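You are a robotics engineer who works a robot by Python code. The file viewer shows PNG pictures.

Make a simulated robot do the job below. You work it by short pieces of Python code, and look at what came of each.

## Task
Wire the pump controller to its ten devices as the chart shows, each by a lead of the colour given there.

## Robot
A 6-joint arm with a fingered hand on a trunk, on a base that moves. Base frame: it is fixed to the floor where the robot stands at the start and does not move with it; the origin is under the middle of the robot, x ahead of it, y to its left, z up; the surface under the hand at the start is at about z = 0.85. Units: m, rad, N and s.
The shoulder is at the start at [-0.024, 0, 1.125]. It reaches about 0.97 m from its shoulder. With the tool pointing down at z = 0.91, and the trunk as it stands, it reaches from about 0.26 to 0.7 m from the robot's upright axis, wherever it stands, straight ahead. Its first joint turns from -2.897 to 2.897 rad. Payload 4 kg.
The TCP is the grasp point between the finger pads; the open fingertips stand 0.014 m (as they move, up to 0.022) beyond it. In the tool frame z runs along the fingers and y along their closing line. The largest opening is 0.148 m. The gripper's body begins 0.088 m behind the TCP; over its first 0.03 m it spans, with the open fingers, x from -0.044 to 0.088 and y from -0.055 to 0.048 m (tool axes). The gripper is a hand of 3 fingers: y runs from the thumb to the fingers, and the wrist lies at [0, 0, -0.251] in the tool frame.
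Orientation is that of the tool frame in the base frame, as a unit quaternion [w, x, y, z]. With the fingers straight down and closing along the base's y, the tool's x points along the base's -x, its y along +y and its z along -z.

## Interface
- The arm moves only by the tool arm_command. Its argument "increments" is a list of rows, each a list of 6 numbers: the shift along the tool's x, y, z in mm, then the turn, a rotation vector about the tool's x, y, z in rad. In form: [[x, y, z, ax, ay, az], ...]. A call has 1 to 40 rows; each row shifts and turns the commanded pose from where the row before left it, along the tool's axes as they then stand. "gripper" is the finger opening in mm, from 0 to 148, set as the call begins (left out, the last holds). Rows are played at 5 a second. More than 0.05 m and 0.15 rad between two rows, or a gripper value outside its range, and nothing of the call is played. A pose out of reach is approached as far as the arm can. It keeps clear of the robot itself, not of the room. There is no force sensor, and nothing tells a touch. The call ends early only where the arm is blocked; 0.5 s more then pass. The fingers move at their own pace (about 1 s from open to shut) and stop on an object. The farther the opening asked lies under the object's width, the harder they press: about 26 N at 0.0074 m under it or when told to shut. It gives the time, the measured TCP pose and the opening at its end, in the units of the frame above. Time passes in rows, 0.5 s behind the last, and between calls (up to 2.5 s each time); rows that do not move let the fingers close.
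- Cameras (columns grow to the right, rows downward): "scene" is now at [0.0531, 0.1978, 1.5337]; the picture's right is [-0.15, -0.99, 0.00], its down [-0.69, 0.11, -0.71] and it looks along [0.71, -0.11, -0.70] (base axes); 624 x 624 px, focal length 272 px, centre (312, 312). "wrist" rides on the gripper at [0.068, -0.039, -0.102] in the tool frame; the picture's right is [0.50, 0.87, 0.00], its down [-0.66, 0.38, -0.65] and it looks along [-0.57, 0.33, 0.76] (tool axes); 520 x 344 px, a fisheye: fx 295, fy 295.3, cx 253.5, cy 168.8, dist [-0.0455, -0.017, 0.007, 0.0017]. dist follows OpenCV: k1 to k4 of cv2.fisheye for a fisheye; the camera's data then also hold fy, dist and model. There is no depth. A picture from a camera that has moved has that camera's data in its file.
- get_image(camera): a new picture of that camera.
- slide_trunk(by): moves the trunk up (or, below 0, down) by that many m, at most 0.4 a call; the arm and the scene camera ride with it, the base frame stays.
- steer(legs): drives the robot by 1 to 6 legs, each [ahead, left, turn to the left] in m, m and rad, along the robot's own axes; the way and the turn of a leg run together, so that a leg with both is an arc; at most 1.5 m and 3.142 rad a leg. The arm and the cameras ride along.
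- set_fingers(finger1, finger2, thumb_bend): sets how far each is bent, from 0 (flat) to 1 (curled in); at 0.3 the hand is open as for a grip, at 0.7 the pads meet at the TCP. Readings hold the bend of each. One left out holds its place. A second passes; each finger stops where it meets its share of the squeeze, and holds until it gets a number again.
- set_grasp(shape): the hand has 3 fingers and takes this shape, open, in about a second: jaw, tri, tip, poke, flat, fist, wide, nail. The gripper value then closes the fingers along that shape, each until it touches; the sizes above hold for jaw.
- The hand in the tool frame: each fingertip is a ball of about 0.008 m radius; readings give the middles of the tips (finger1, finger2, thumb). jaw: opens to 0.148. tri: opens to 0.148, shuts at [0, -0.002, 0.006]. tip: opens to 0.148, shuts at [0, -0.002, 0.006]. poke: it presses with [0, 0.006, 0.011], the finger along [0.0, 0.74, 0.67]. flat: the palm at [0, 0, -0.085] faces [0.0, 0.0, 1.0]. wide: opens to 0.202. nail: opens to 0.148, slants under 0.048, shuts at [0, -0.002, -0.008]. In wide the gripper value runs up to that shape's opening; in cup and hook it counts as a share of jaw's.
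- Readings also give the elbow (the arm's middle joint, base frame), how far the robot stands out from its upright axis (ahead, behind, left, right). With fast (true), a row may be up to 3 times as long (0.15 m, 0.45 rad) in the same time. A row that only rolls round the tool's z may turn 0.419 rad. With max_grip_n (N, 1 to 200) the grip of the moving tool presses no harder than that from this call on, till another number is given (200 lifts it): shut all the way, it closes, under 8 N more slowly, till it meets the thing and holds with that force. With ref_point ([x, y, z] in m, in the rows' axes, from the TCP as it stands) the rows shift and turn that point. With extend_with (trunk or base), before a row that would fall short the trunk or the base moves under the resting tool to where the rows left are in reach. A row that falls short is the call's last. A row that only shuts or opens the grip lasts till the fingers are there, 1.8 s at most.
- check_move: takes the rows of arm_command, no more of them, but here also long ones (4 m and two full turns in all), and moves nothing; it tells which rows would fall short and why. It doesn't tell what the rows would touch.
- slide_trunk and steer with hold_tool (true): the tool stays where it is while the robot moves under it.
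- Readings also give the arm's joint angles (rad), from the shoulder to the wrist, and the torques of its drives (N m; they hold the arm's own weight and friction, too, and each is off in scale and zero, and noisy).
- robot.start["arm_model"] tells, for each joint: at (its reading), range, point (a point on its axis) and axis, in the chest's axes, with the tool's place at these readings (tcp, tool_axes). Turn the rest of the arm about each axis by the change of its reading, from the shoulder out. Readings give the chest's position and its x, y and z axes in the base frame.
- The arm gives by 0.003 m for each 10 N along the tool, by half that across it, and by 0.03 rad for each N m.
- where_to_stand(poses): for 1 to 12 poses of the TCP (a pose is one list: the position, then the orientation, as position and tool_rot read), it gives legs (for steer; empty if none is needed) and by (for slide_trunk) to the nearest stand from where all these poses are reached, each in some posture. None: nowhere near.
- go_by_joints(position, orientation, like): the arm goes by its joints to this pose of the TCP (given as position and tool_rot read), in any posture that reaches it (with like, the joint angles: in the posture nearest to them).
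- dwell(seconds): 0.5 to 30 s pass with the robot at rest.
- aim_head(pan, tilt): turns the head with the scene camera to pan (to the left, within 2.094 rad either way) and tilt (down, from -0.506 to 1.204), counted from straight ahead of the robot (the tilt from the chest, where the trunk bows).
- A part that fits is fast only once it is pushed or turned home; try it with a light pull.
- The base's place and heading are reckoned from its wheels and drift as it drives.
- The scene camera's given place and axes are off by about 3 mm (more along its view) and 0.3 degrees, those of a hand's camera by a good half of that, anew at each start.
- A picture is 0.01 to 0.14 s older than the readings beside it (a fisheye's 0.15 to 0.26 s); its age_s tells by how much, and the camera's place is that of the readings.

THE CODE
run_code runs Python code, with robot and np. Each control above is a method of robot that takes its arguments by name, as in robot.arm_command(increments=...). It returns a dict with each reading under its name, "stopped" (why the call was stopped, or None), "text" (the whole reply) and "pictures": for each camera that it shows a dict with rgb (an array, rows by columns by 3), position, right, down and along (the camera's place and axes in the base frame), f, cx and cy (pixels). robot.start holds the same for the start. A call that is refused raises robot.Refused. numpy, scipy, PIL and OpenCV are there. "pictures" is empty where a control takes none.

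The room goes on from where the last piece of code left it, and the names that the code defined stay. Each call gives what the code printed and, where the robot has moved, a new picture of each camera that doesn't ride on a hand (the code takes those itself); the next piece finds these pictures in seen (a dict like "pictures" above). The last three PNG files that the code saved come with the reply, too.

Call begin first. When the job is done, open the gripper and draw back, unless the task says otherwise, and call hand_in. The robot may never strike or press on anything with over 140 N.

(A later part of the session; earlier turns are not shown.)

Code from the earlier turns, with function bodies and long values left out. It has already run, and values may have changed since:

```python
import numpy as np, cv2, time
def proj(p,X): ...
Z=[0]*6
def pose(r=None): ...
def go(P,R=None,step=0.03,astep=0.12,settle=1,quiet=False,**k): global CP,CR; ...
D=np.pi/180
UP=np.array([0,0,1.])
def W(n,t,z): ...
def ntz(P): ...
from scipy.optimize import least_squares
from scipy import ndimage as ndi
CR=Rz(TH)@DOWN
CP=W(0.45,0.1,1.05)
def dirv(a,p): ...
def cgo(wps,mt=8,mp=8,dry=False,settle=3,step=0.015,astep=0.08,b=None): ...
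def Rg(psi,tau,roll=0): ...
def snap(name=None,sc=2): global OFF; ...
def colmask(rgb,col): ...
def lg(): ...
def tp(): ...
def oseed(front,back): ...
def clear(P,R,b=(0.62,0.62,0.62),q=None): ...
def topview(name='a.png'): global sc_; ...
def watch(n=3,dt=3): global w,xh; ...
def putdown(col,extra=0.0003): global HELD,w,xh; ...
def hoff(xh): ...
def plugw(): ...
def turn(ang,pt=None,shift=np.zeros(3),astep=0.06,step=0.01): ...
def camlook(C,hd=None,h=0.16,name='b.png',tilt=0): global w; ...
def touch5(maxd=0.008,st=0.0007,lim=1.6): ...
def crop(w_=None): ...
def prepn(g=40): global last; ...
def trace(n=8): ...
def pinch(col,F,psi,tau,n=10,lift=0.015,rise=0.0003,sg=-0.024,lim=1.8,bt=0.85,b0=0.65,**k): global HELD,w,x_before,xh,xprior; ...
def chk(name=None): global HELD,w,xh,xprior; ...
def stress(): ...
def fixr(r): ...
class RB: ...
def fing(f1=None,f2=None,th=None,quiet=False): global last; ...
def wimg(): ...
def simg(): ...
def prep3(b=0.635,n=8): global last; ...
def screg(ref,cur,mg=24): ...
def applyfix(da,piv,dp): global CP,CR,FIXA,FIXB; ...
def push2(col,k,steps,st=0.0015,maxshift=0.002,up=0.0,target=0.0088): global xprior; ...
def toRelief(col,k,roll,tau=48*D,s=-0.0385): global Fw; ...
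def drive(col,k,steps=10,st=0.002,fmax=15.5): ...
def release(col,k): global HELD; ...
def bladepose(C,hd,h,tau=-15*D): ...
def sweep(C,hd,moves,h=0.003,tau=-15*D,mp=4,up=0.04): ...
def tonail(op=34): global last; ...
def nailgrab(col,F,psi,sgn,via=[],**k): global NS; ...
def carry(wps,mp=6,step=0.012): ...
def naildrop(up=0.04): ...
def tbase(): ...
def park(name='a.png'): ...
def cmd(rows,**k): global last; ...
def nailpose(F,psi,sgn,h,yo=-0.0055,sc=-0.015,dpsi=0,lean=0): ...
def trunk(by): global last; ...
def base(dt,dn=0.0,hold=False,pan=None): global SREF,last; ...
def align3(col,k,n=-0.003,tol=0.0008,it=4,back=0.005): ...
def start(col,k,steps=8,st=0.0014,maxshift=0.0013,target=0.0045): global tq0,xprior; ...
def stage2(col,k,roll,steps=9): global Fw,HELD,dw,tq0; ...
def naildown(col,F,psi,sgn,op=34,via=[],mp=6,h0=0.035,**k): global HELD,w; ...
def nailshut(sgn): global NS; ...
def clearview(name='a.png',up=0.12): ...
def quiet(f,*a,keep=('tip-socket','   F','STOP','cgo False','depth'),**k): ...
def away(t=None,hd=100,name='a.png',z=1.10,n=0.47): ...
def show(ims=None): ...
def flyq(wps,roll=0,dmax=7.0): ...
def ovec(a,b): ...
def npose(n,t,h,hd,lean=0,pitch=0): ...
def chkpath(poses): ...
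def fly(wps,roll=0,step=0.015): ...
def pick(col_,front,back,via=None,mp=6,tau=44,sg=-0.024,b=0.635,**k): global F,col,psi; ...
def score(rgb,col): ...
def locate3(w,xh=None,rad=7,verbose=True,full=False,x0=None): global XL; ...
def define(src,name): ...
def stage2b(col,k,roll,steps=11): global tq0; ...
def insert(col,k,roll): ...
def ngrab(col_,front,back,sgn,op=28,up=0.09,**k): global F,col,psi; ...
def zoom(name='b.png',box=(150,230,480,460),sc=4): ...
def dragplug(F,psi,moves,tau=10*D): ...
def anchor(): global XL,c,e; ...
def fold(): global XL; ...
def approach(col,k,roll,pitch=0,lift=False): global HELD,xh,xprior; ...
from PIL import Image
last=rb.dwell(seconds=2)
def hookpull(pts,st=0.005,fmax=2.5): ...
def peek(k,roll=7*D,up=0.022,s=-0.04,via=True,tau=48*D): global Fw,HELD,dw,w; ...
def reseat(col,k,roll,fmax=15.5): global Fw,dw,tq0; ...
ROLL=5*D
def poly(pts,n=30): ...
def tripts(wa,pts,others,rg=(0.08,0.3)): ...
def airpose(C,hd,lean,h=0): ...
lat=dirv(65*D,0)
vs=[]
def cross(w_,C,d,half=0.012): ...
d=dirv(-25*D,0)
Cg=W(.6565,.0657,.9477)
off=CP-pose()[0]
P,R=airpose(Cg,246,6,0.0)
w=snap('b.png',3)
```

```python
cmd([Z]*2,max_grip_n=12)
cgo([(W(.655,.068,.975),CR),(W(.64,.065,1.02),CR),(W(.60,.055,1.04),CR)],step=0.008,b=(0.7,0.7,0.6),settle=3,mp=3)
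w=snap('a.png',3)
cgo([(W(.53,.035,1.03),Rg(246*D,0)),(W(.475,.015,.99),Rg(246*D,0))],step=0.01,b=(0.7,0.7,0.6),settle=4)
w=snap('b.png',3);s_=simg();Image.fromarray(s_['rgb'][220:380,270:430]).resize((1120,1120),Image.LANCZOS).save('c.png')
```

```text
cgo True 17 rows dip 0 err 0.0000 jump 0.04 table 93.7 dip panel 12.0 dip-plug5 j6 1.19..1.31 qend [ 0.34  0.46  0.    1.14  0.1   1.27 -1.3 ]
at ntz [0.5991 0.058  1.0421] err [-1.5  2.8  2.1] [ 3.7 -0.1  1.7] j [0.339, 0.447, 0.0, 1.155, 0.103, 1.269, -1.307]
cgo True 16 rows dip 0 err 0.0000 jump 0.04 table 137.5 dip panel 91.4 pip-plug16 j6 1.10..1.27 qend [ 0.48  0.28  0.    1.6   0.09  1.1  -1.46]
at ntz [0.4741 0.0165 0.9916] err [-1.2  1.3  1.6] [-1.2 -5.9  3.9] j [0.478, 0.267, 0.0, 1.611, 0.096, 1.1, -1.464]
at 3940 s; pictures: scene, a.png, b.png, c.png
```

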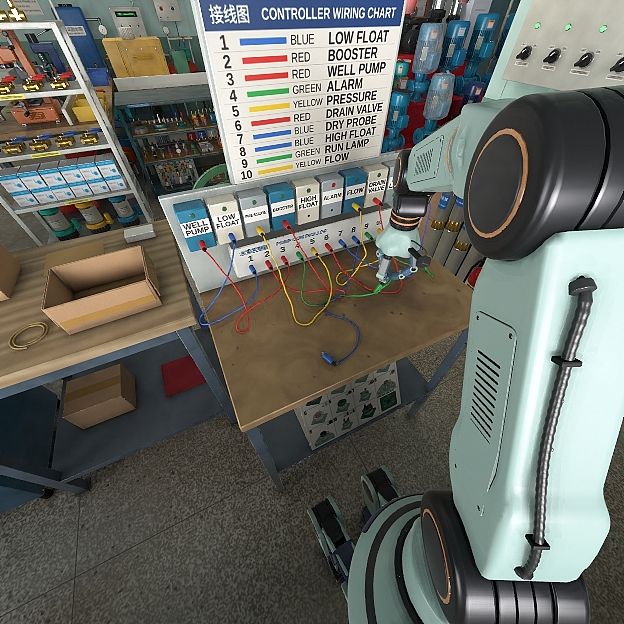

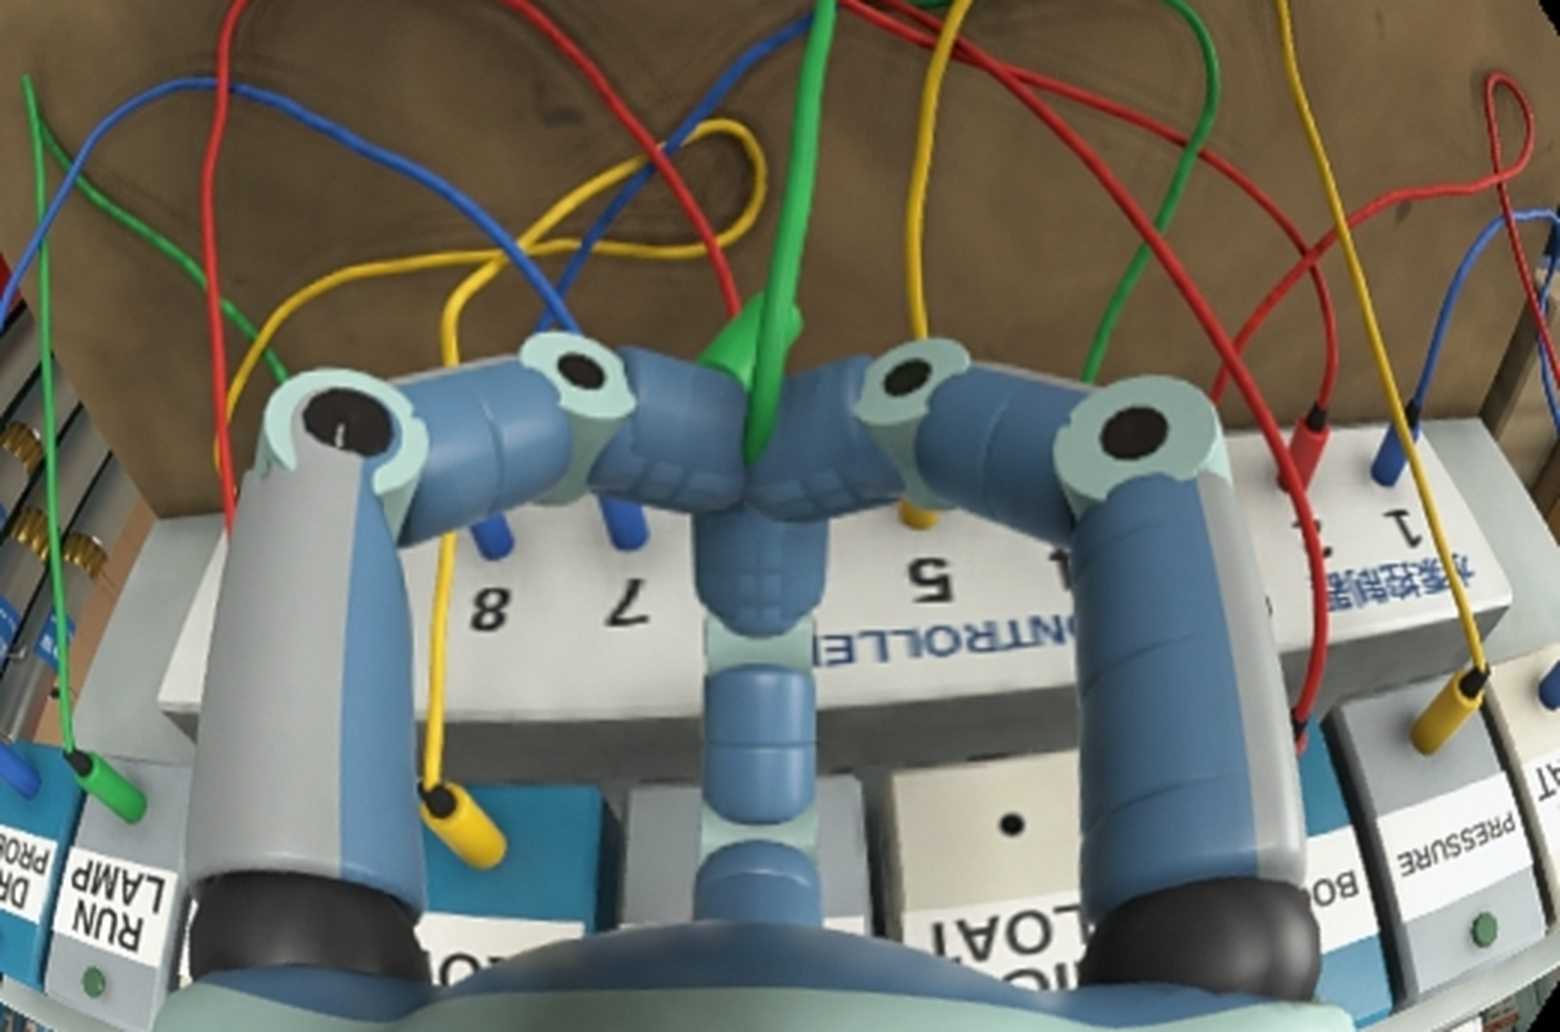

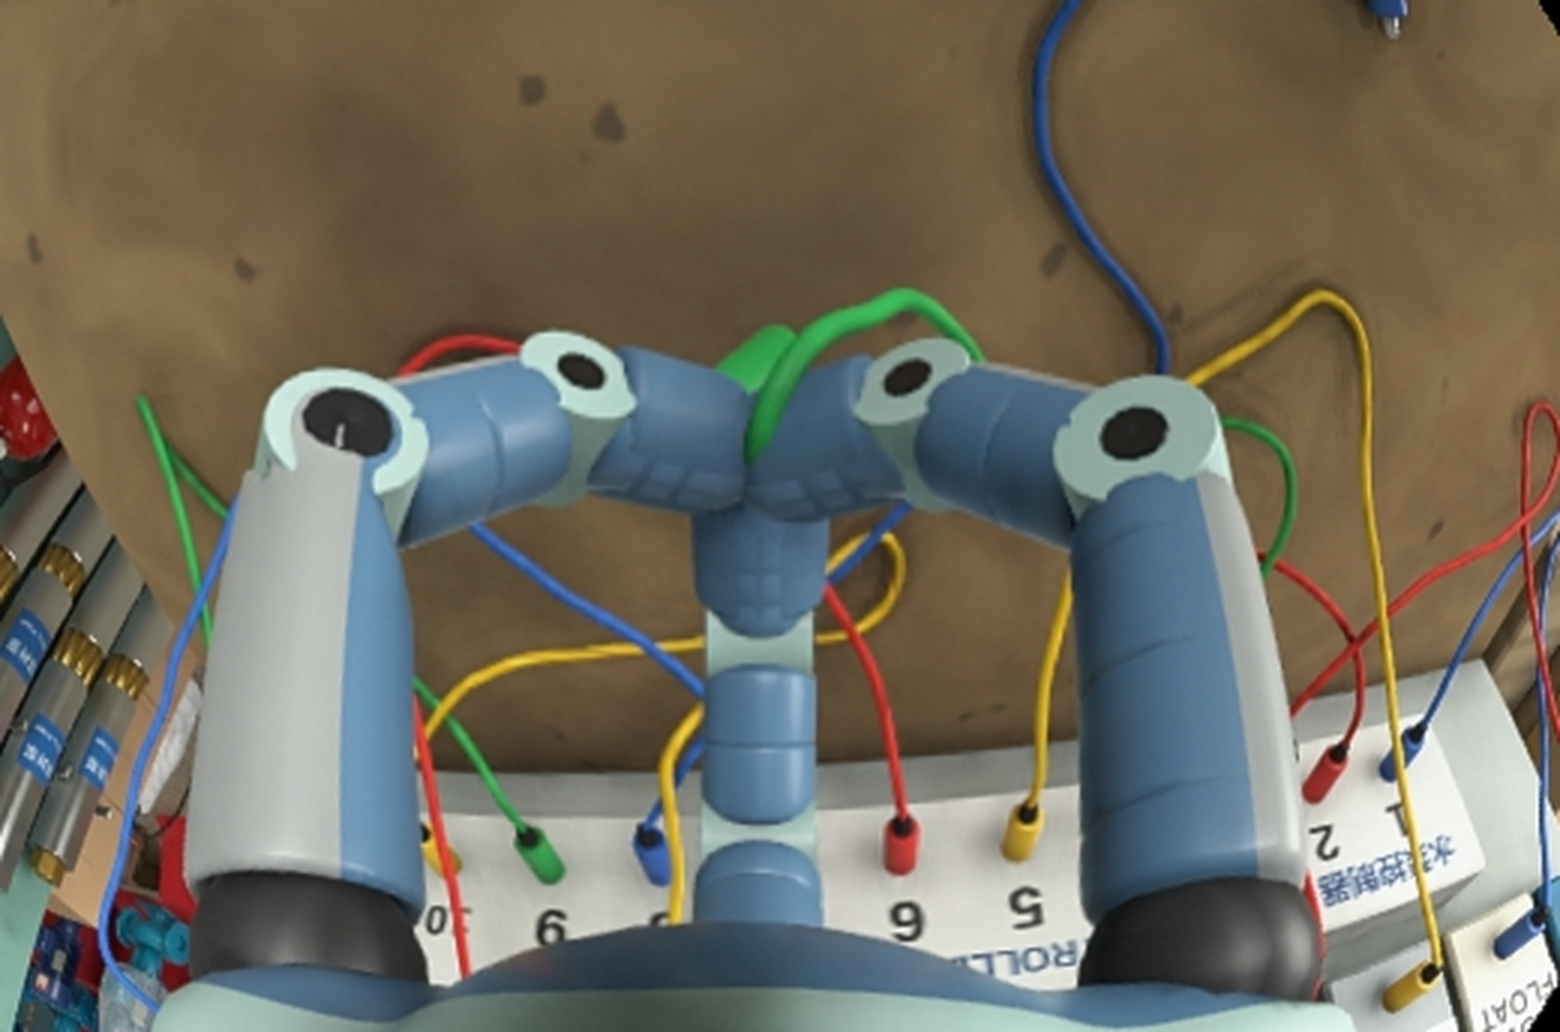

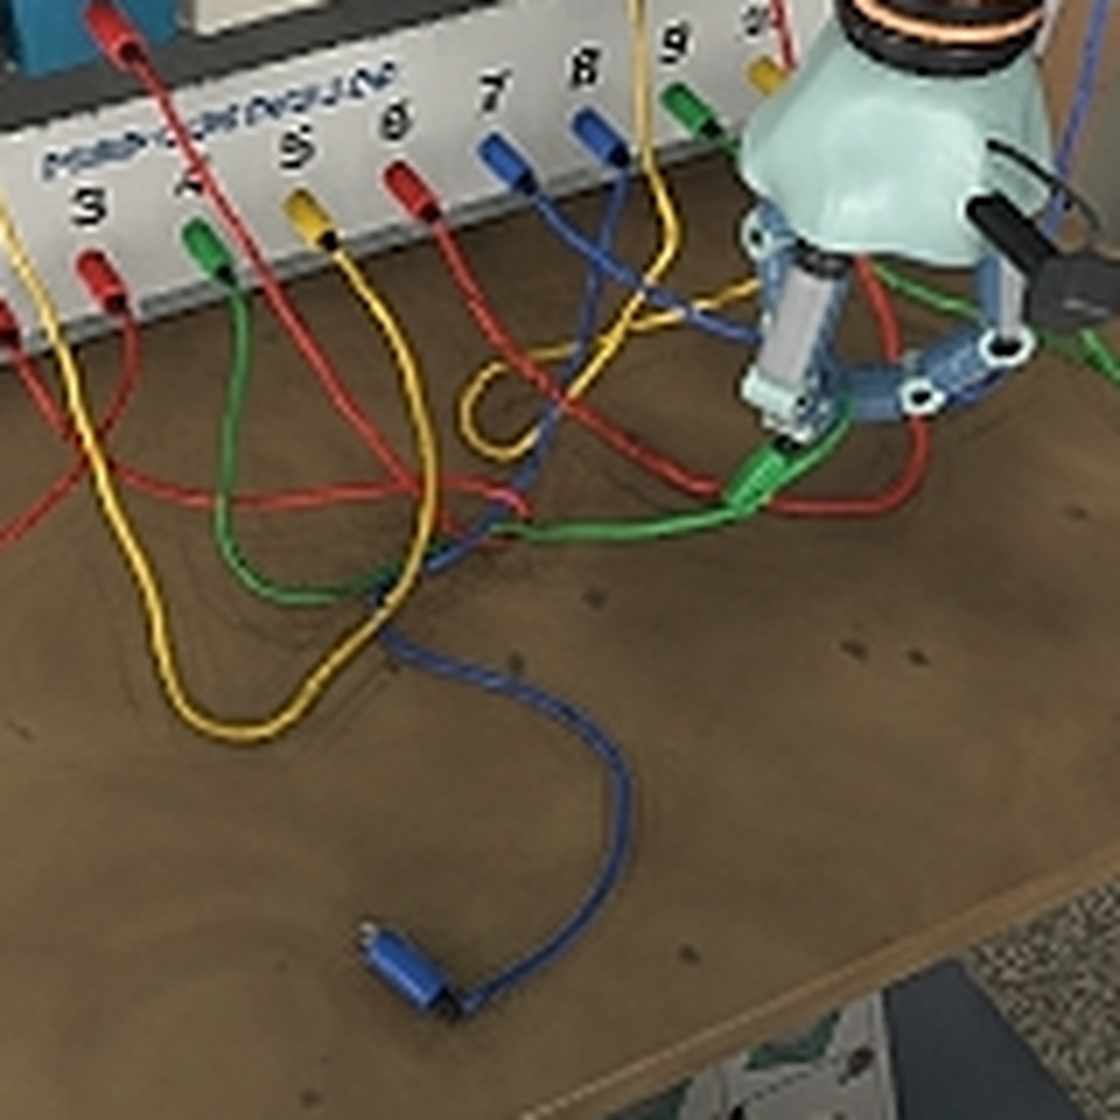

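```python
cgo([(W(.45,-.01,.98),Rg(190*D,0)),(W(.43,-.03,.95),Rg(130*D,0))],step=0.01,b=(0.7,0.7,0.6),settle=4)
w=snap('b.png',3);s_=simg();Image.fromarray(s_['rgb'][220:380,290:450]).resize((1120,1120),Image.LANCZOS).save('c.png')
```

```text
cgo True 27 rows dip 0 err 0.0000 jump 0.07 table 97.5 dip panel 168.0 pip-plug16 j6 0.98..1.10 qend [0.6  0.29 0.   1.73 0.12 0.98 0.42]
at ntz [ 0.4292 -0.0272  0.9512] err [-1.3  2.6  1.2] [ 3.3 -3.  -2.9] j [0.6, 0.278, 0.0, 1.737, 0.127, 0.979, 0.417]
at 3947 s; pictures: scene, b.png, c.png
```

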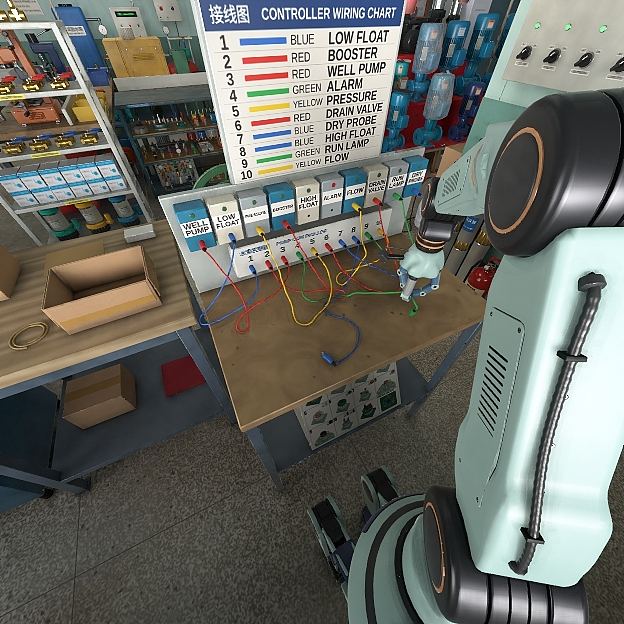

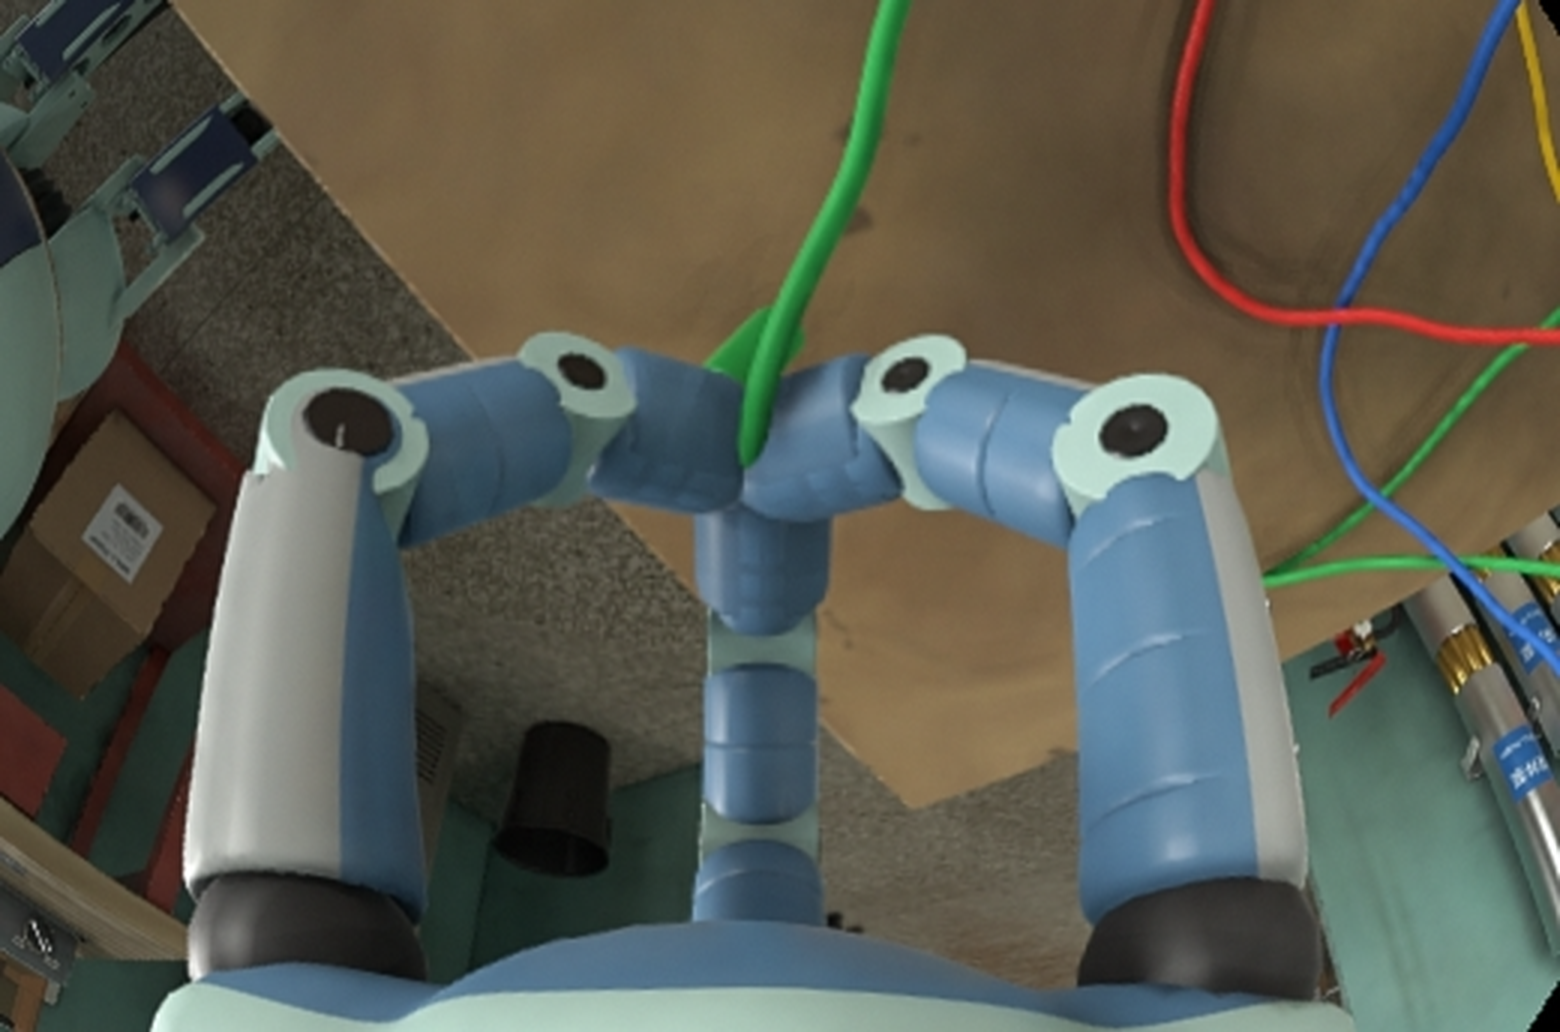

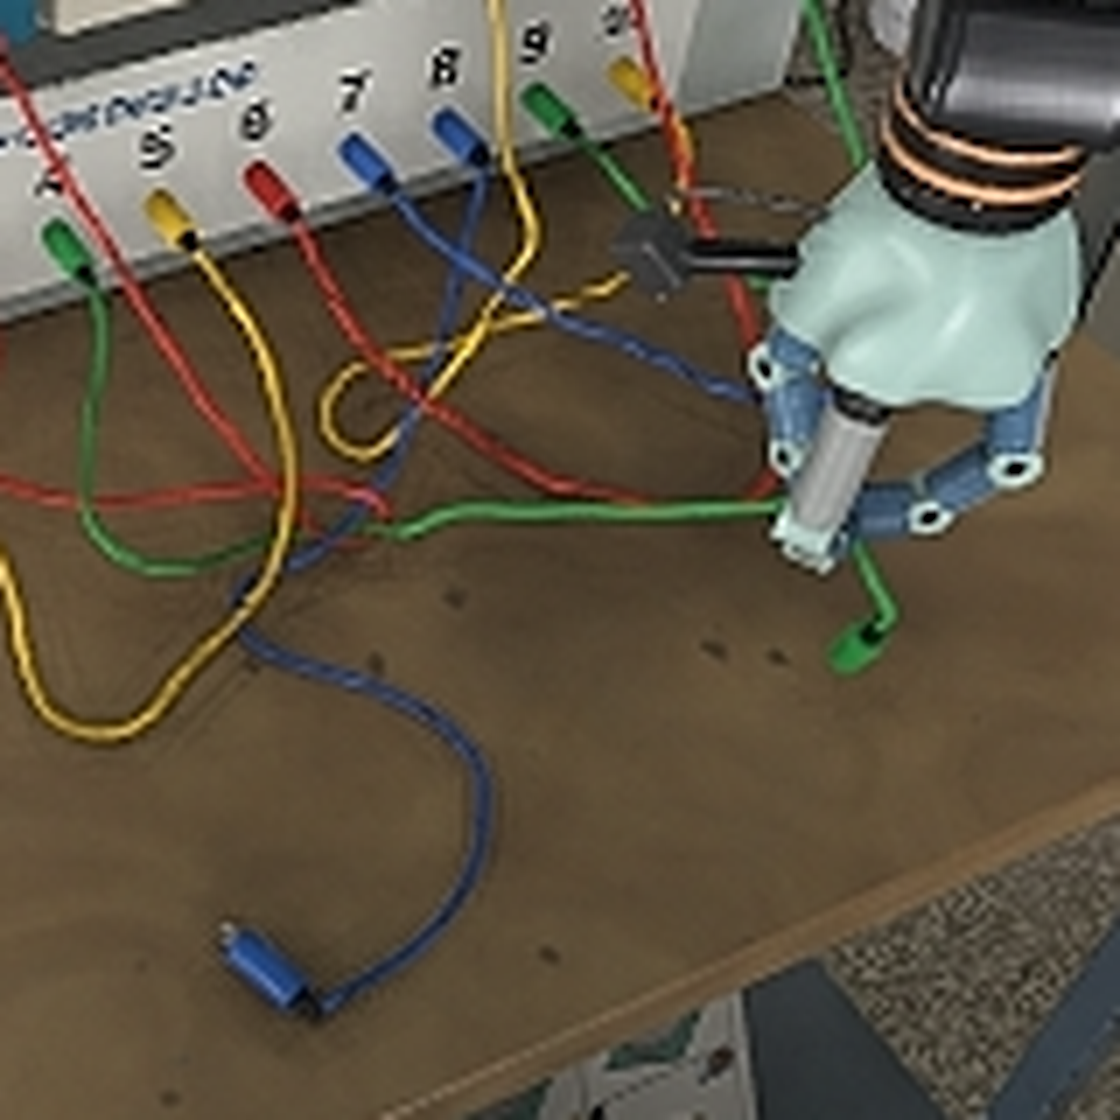

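```python
cgo([(W(.43,-.05,.935),Rg(90*D,0)),(W(.41,-.055,.90),Rg(85*D,0)),(W(.385,-.055,.875),Rg(85*D,0))],step=0.006,b=(0.7,0.7,0.6),settle=3,mt=3)
w=snap('b.png',3)
cmd([Z]*6,gripper=36);go(CP+0.07*UP,step=0.012,settle=2,quiet=True)
w=snap('c.png',3);topview('a.png')
```

```text
cgo True 22 rows dip 0 err 0.0000 jump 0.07 table 22.5 dip panel 154.4 cam-plug16 j6 0.76..0.98 qend [0.68 0.36 0.   1.88 0.17 0.76 1.07]
at ntz [ 0.3839 -0.0527  0.875 ] err [-1.5  2.   0. ] [-2.1 -1.9  6. ] j [0.681, 0.349, 0.0, 1.894, 0.164, 0.763, 1.066]
at 3956 s; pictures: scene, b.png, c.png, a.png
```

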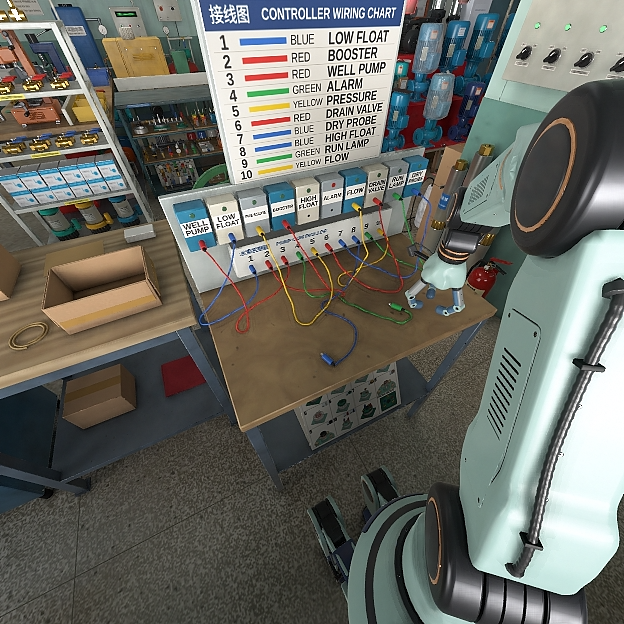

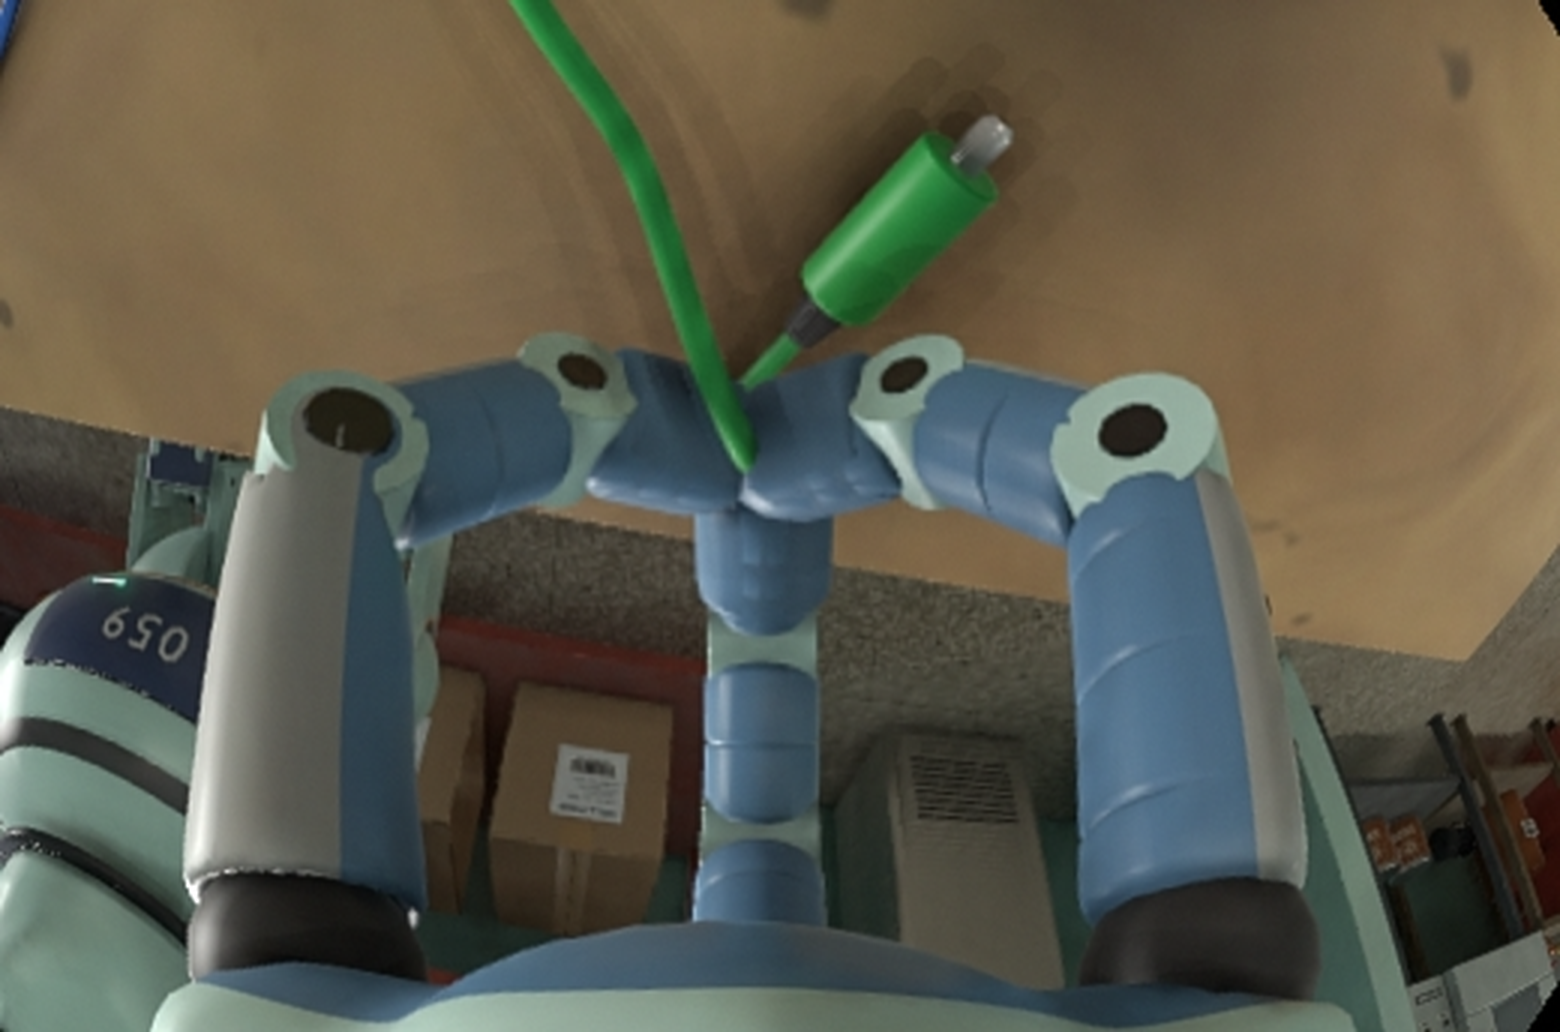

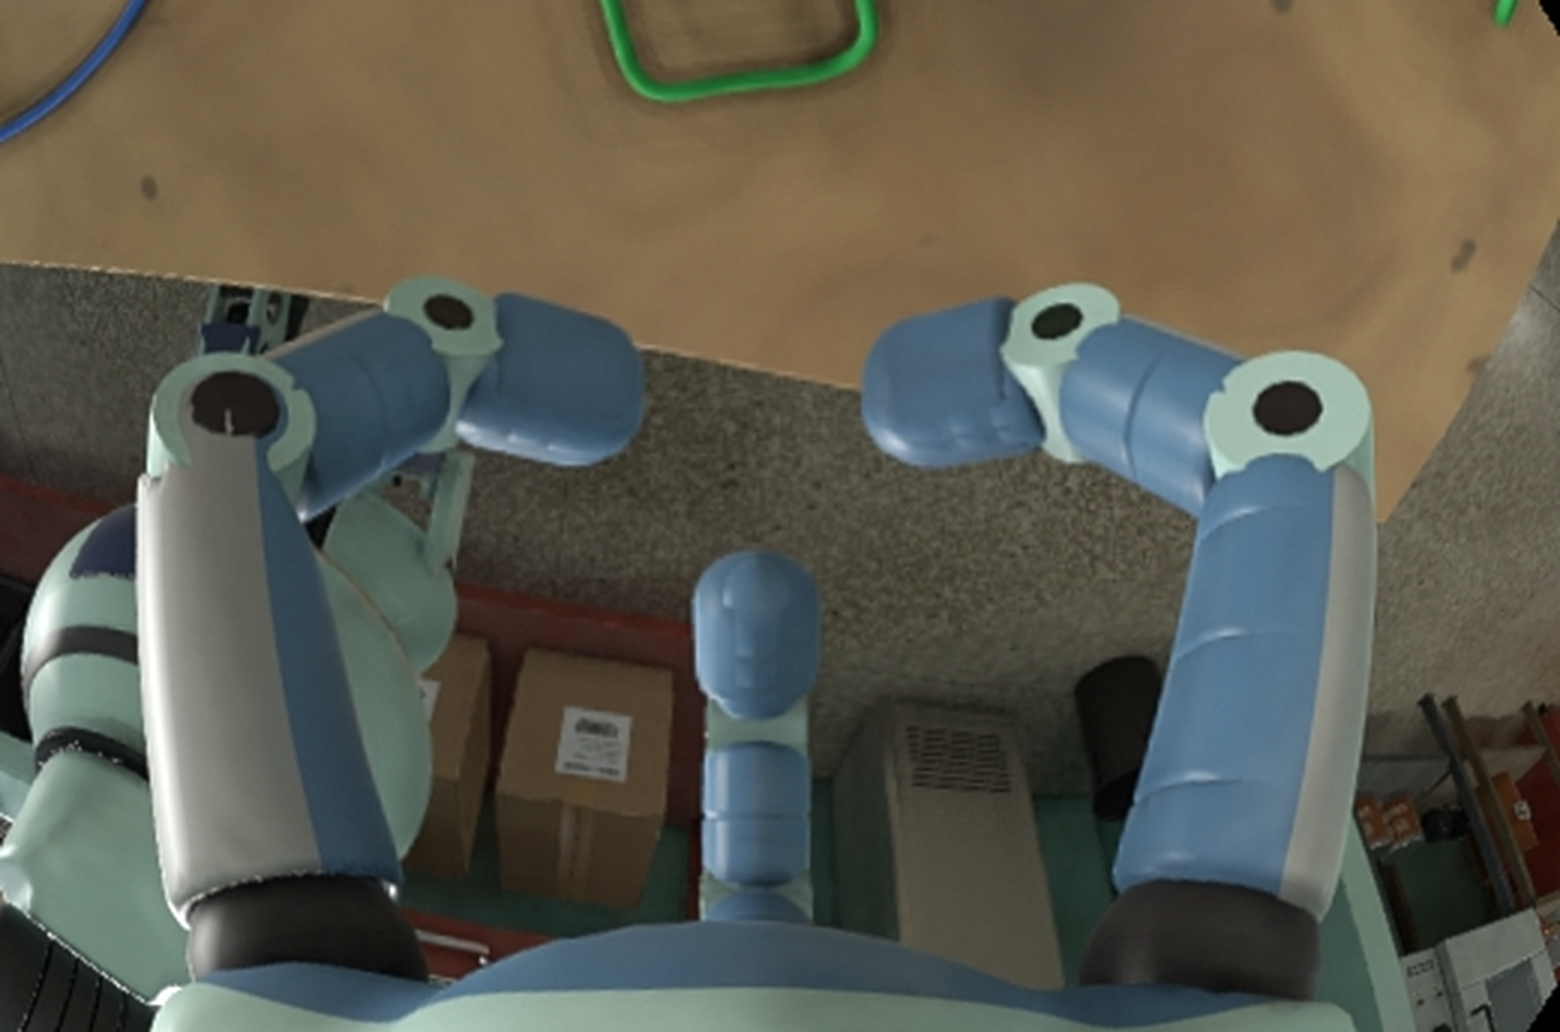

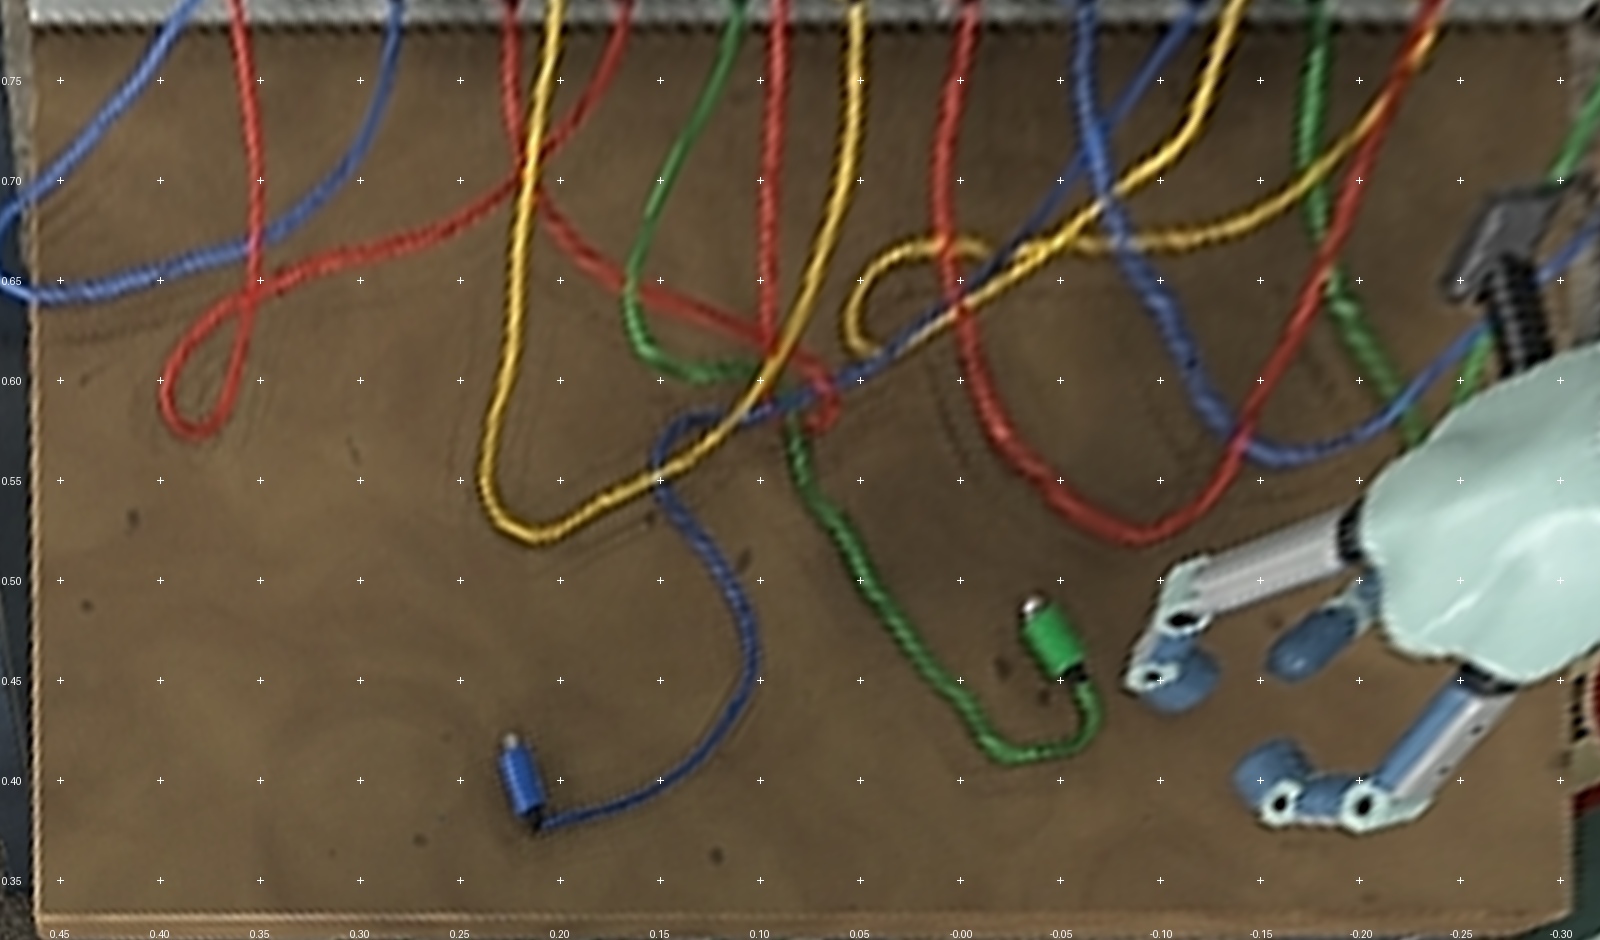

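```python
prep3()
pick('G',(1033,612),(1072,668),via=[(W(.42,-.06,.96),Rg(55*D,20*D)),(W(.44,-.07,.94),Rg(42*D,35*D))],tau=46,sg=-0.024)
```

```text
3964.5 [0.63, 0.63, 1.0] [[18.2, 10.9, 5.9], [-19.2, 11.3, 5.9], [0.5, 28.8, -39.3]] [0.88, -16.11, 0.34, -6.67, 0.1, 0.05, 0.01]
[ 0.4823 -0.0377  0.856 ] 46.34143476468397
hover 
cgo True 14 rows dip 0 err 0.0000 jump 0.10 table 31.0 tip panel 194.7 cam-plug17 j6 0.94..1.11 qend [0.95 0.56 0.   1.75 1.14 1.11 0.83]
coarse 1.00 moved 0.7 mm
fit ntz [ 0.4831 -0.0363  0.855 ] psi 43.5 pitch 1.3 {0: (48, 0.15), 1: (13, -0.01), 3: (9, 0.03), 4: (5, 0.01)}
pinch 
tips rel plug (along,left,up) f1,f2,th [[-23.5, -15.4, 15.7], [-23.7, 20.7, 15.8], [-66.6, 3.0, 32.7]]
tips rel plug (along,left,up) f1,f2,th [[-24.3, -17.7, 8.9], [-24.0, 18.4, 8.9], [-68.8, 1.9, 26.9]]
tips rel plug (along,left,up) f1,f2,th [[-24.1, -18.4, 6.2], [-24.0, 17.7, 6.1], [-68.0, 0.4, 23.5]]
touch after 5.5 mm [ 1.56  0.59 -0.4 ] z 0.8698
tips rel plug (along,left,up) f1,f2,th [[-22.7, -15.8, 3.3], [-23.5, 14.5, 2.8], [-67.8, -0.3, 18.6]]
depth 6.0 h0 4.4
[[11.4, 5.5, 4.4], [-12.9, 7.1, 4.9], [-0.2, 27.7, -39.8]] [[-24.6, -13.6, 6.7], [-24.5, 10.7, 5.3], [-69.9, -0.0, 25.4]] tau 41.1 yaw -2.5
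at 3988 s; pictures: scene, b.png, a.png
```

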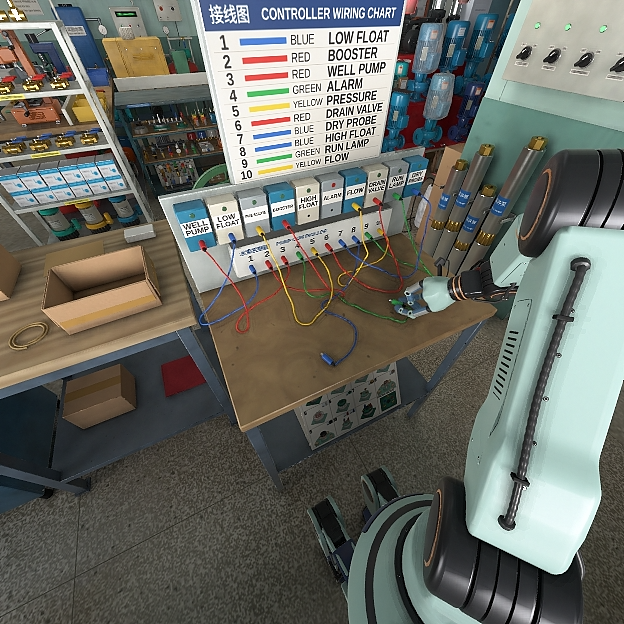

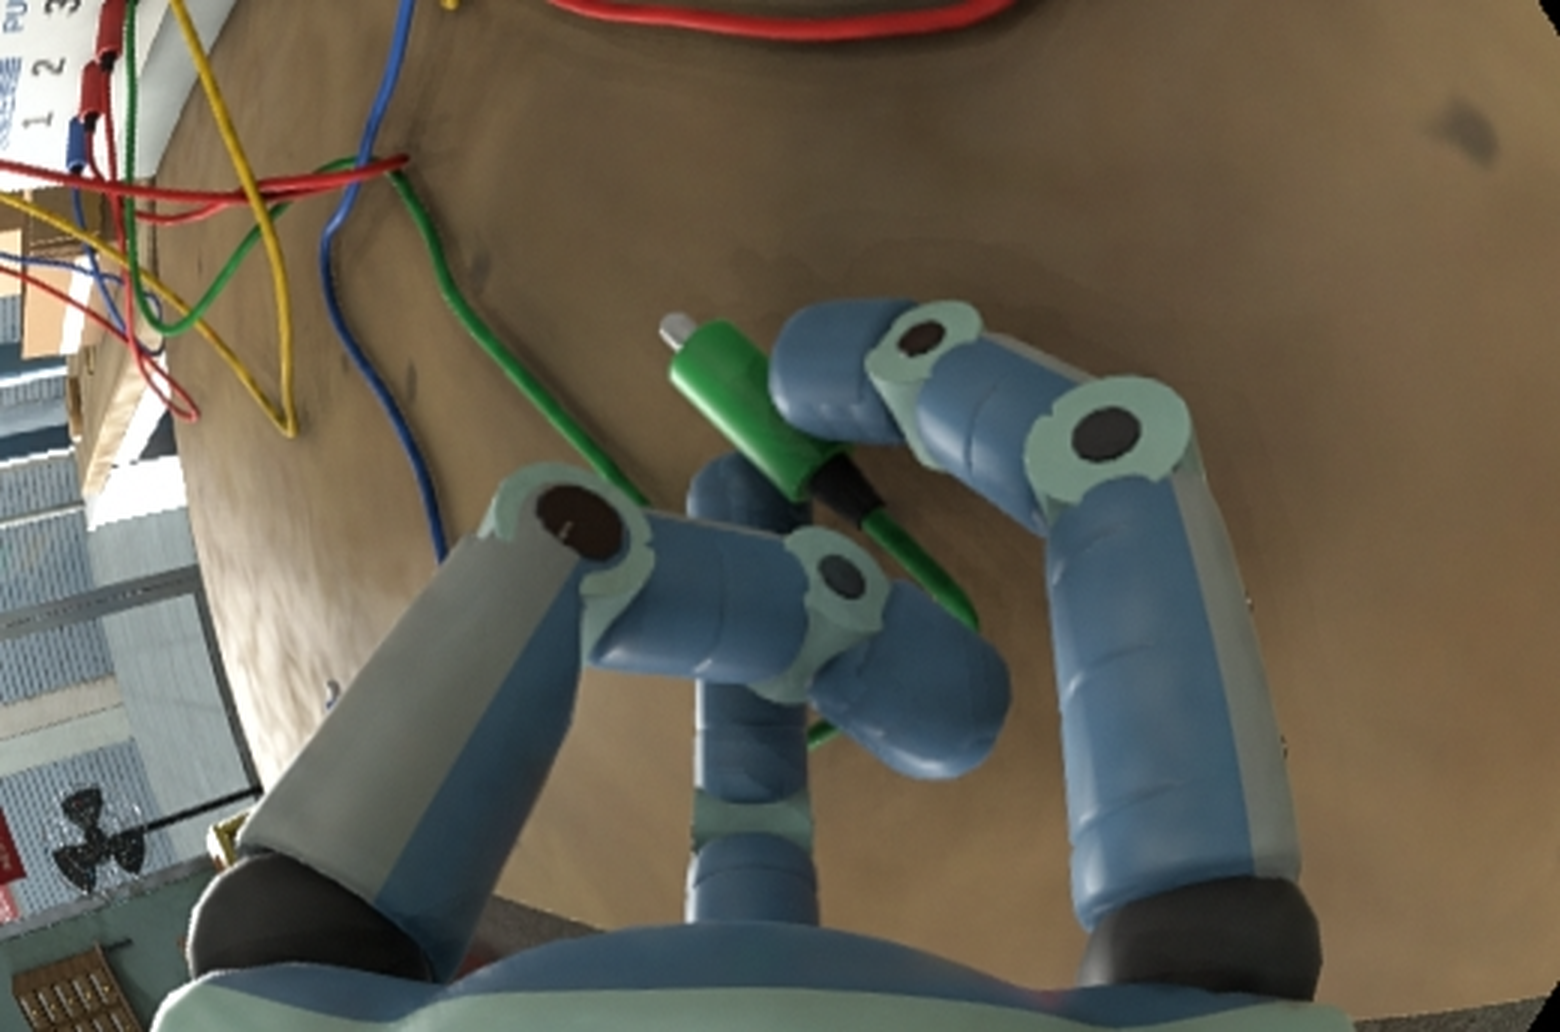

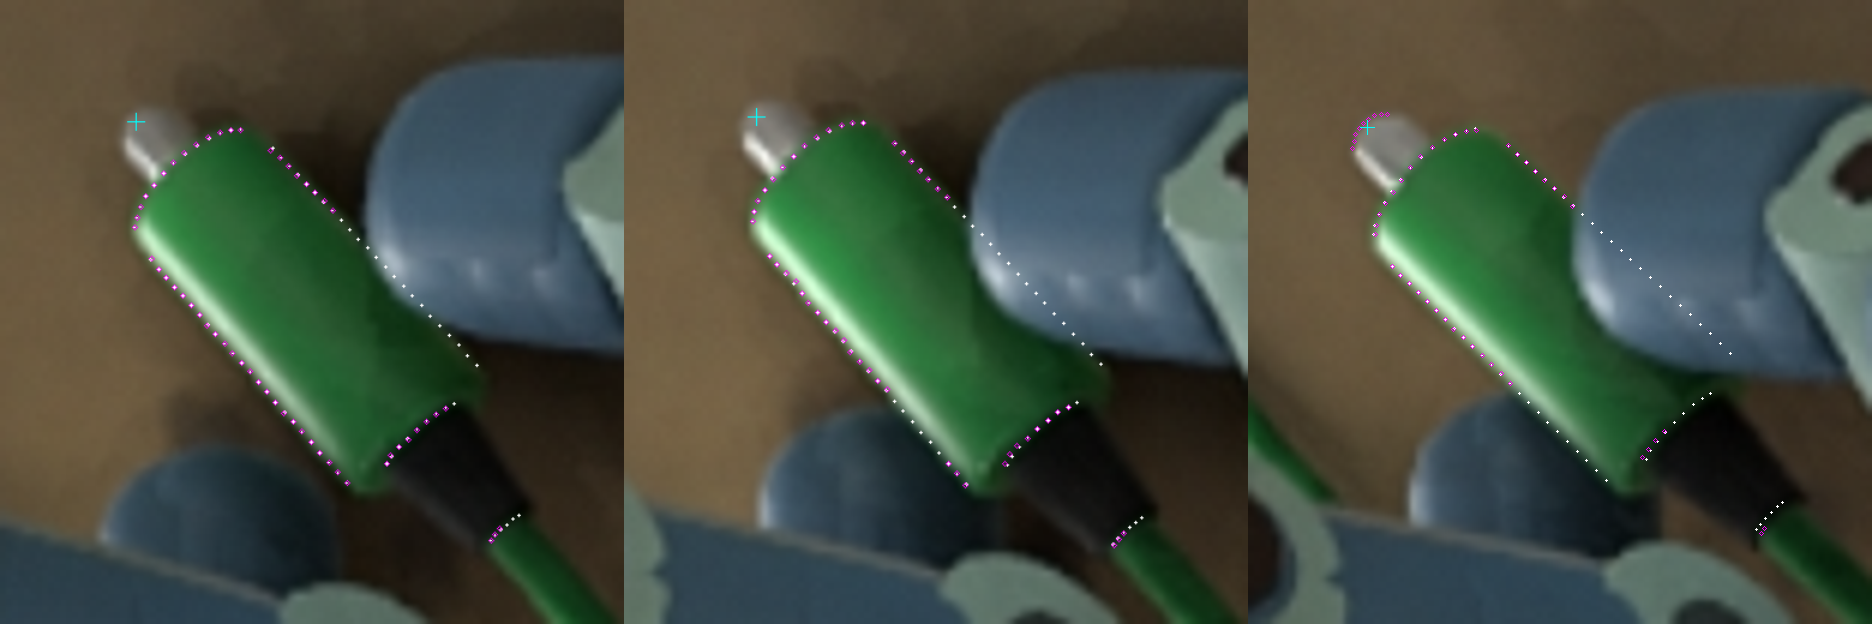

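```python
chk()
flyq([(.49,-.035,.885,35,6)],roll=0,dmax=9)
flyq([(.49,-.03,.905,22,10)],roll=ROLL,dmax=9)
cmd([Z]*5);chk();show()
```

```text
px [[233.1, 116.8], [265.8, 148.5]] tau 40.9 yaw -2.1 s -24.7 depth 6.3 corr 4.0 [[11.4, 5.5, 4.4], [-12.9, 7.1, 4.9]]
fly 
   px [[233.1, 116.7], [266.6, 148.6]] tau 40.0 yaw -2.1 s -24.0 depth 5.5 corr 4.2 [[11.4, 5.5, 4.4], [-12.9, 7.1, 4.9]]
fly 
   px [[233.2, 117.0], [266.9, 148.4]] tau 40.1 yaw -2.9 s -23.9 depth 5.6 corr 4.5 [[11.4, 5.5, 4.4], [-12.9, 7.1, 4.9]]
   px [[233.1, 117.0], [266.8, 148.3]] tau 39.8 yaw -2.7 s -24.1 depth 6.0 corr 4.6 [[11.4, 5.5, 4.4], [-12.9, 7.1, 4.9]]
at 3992 s; pictures: scene, b.png
```

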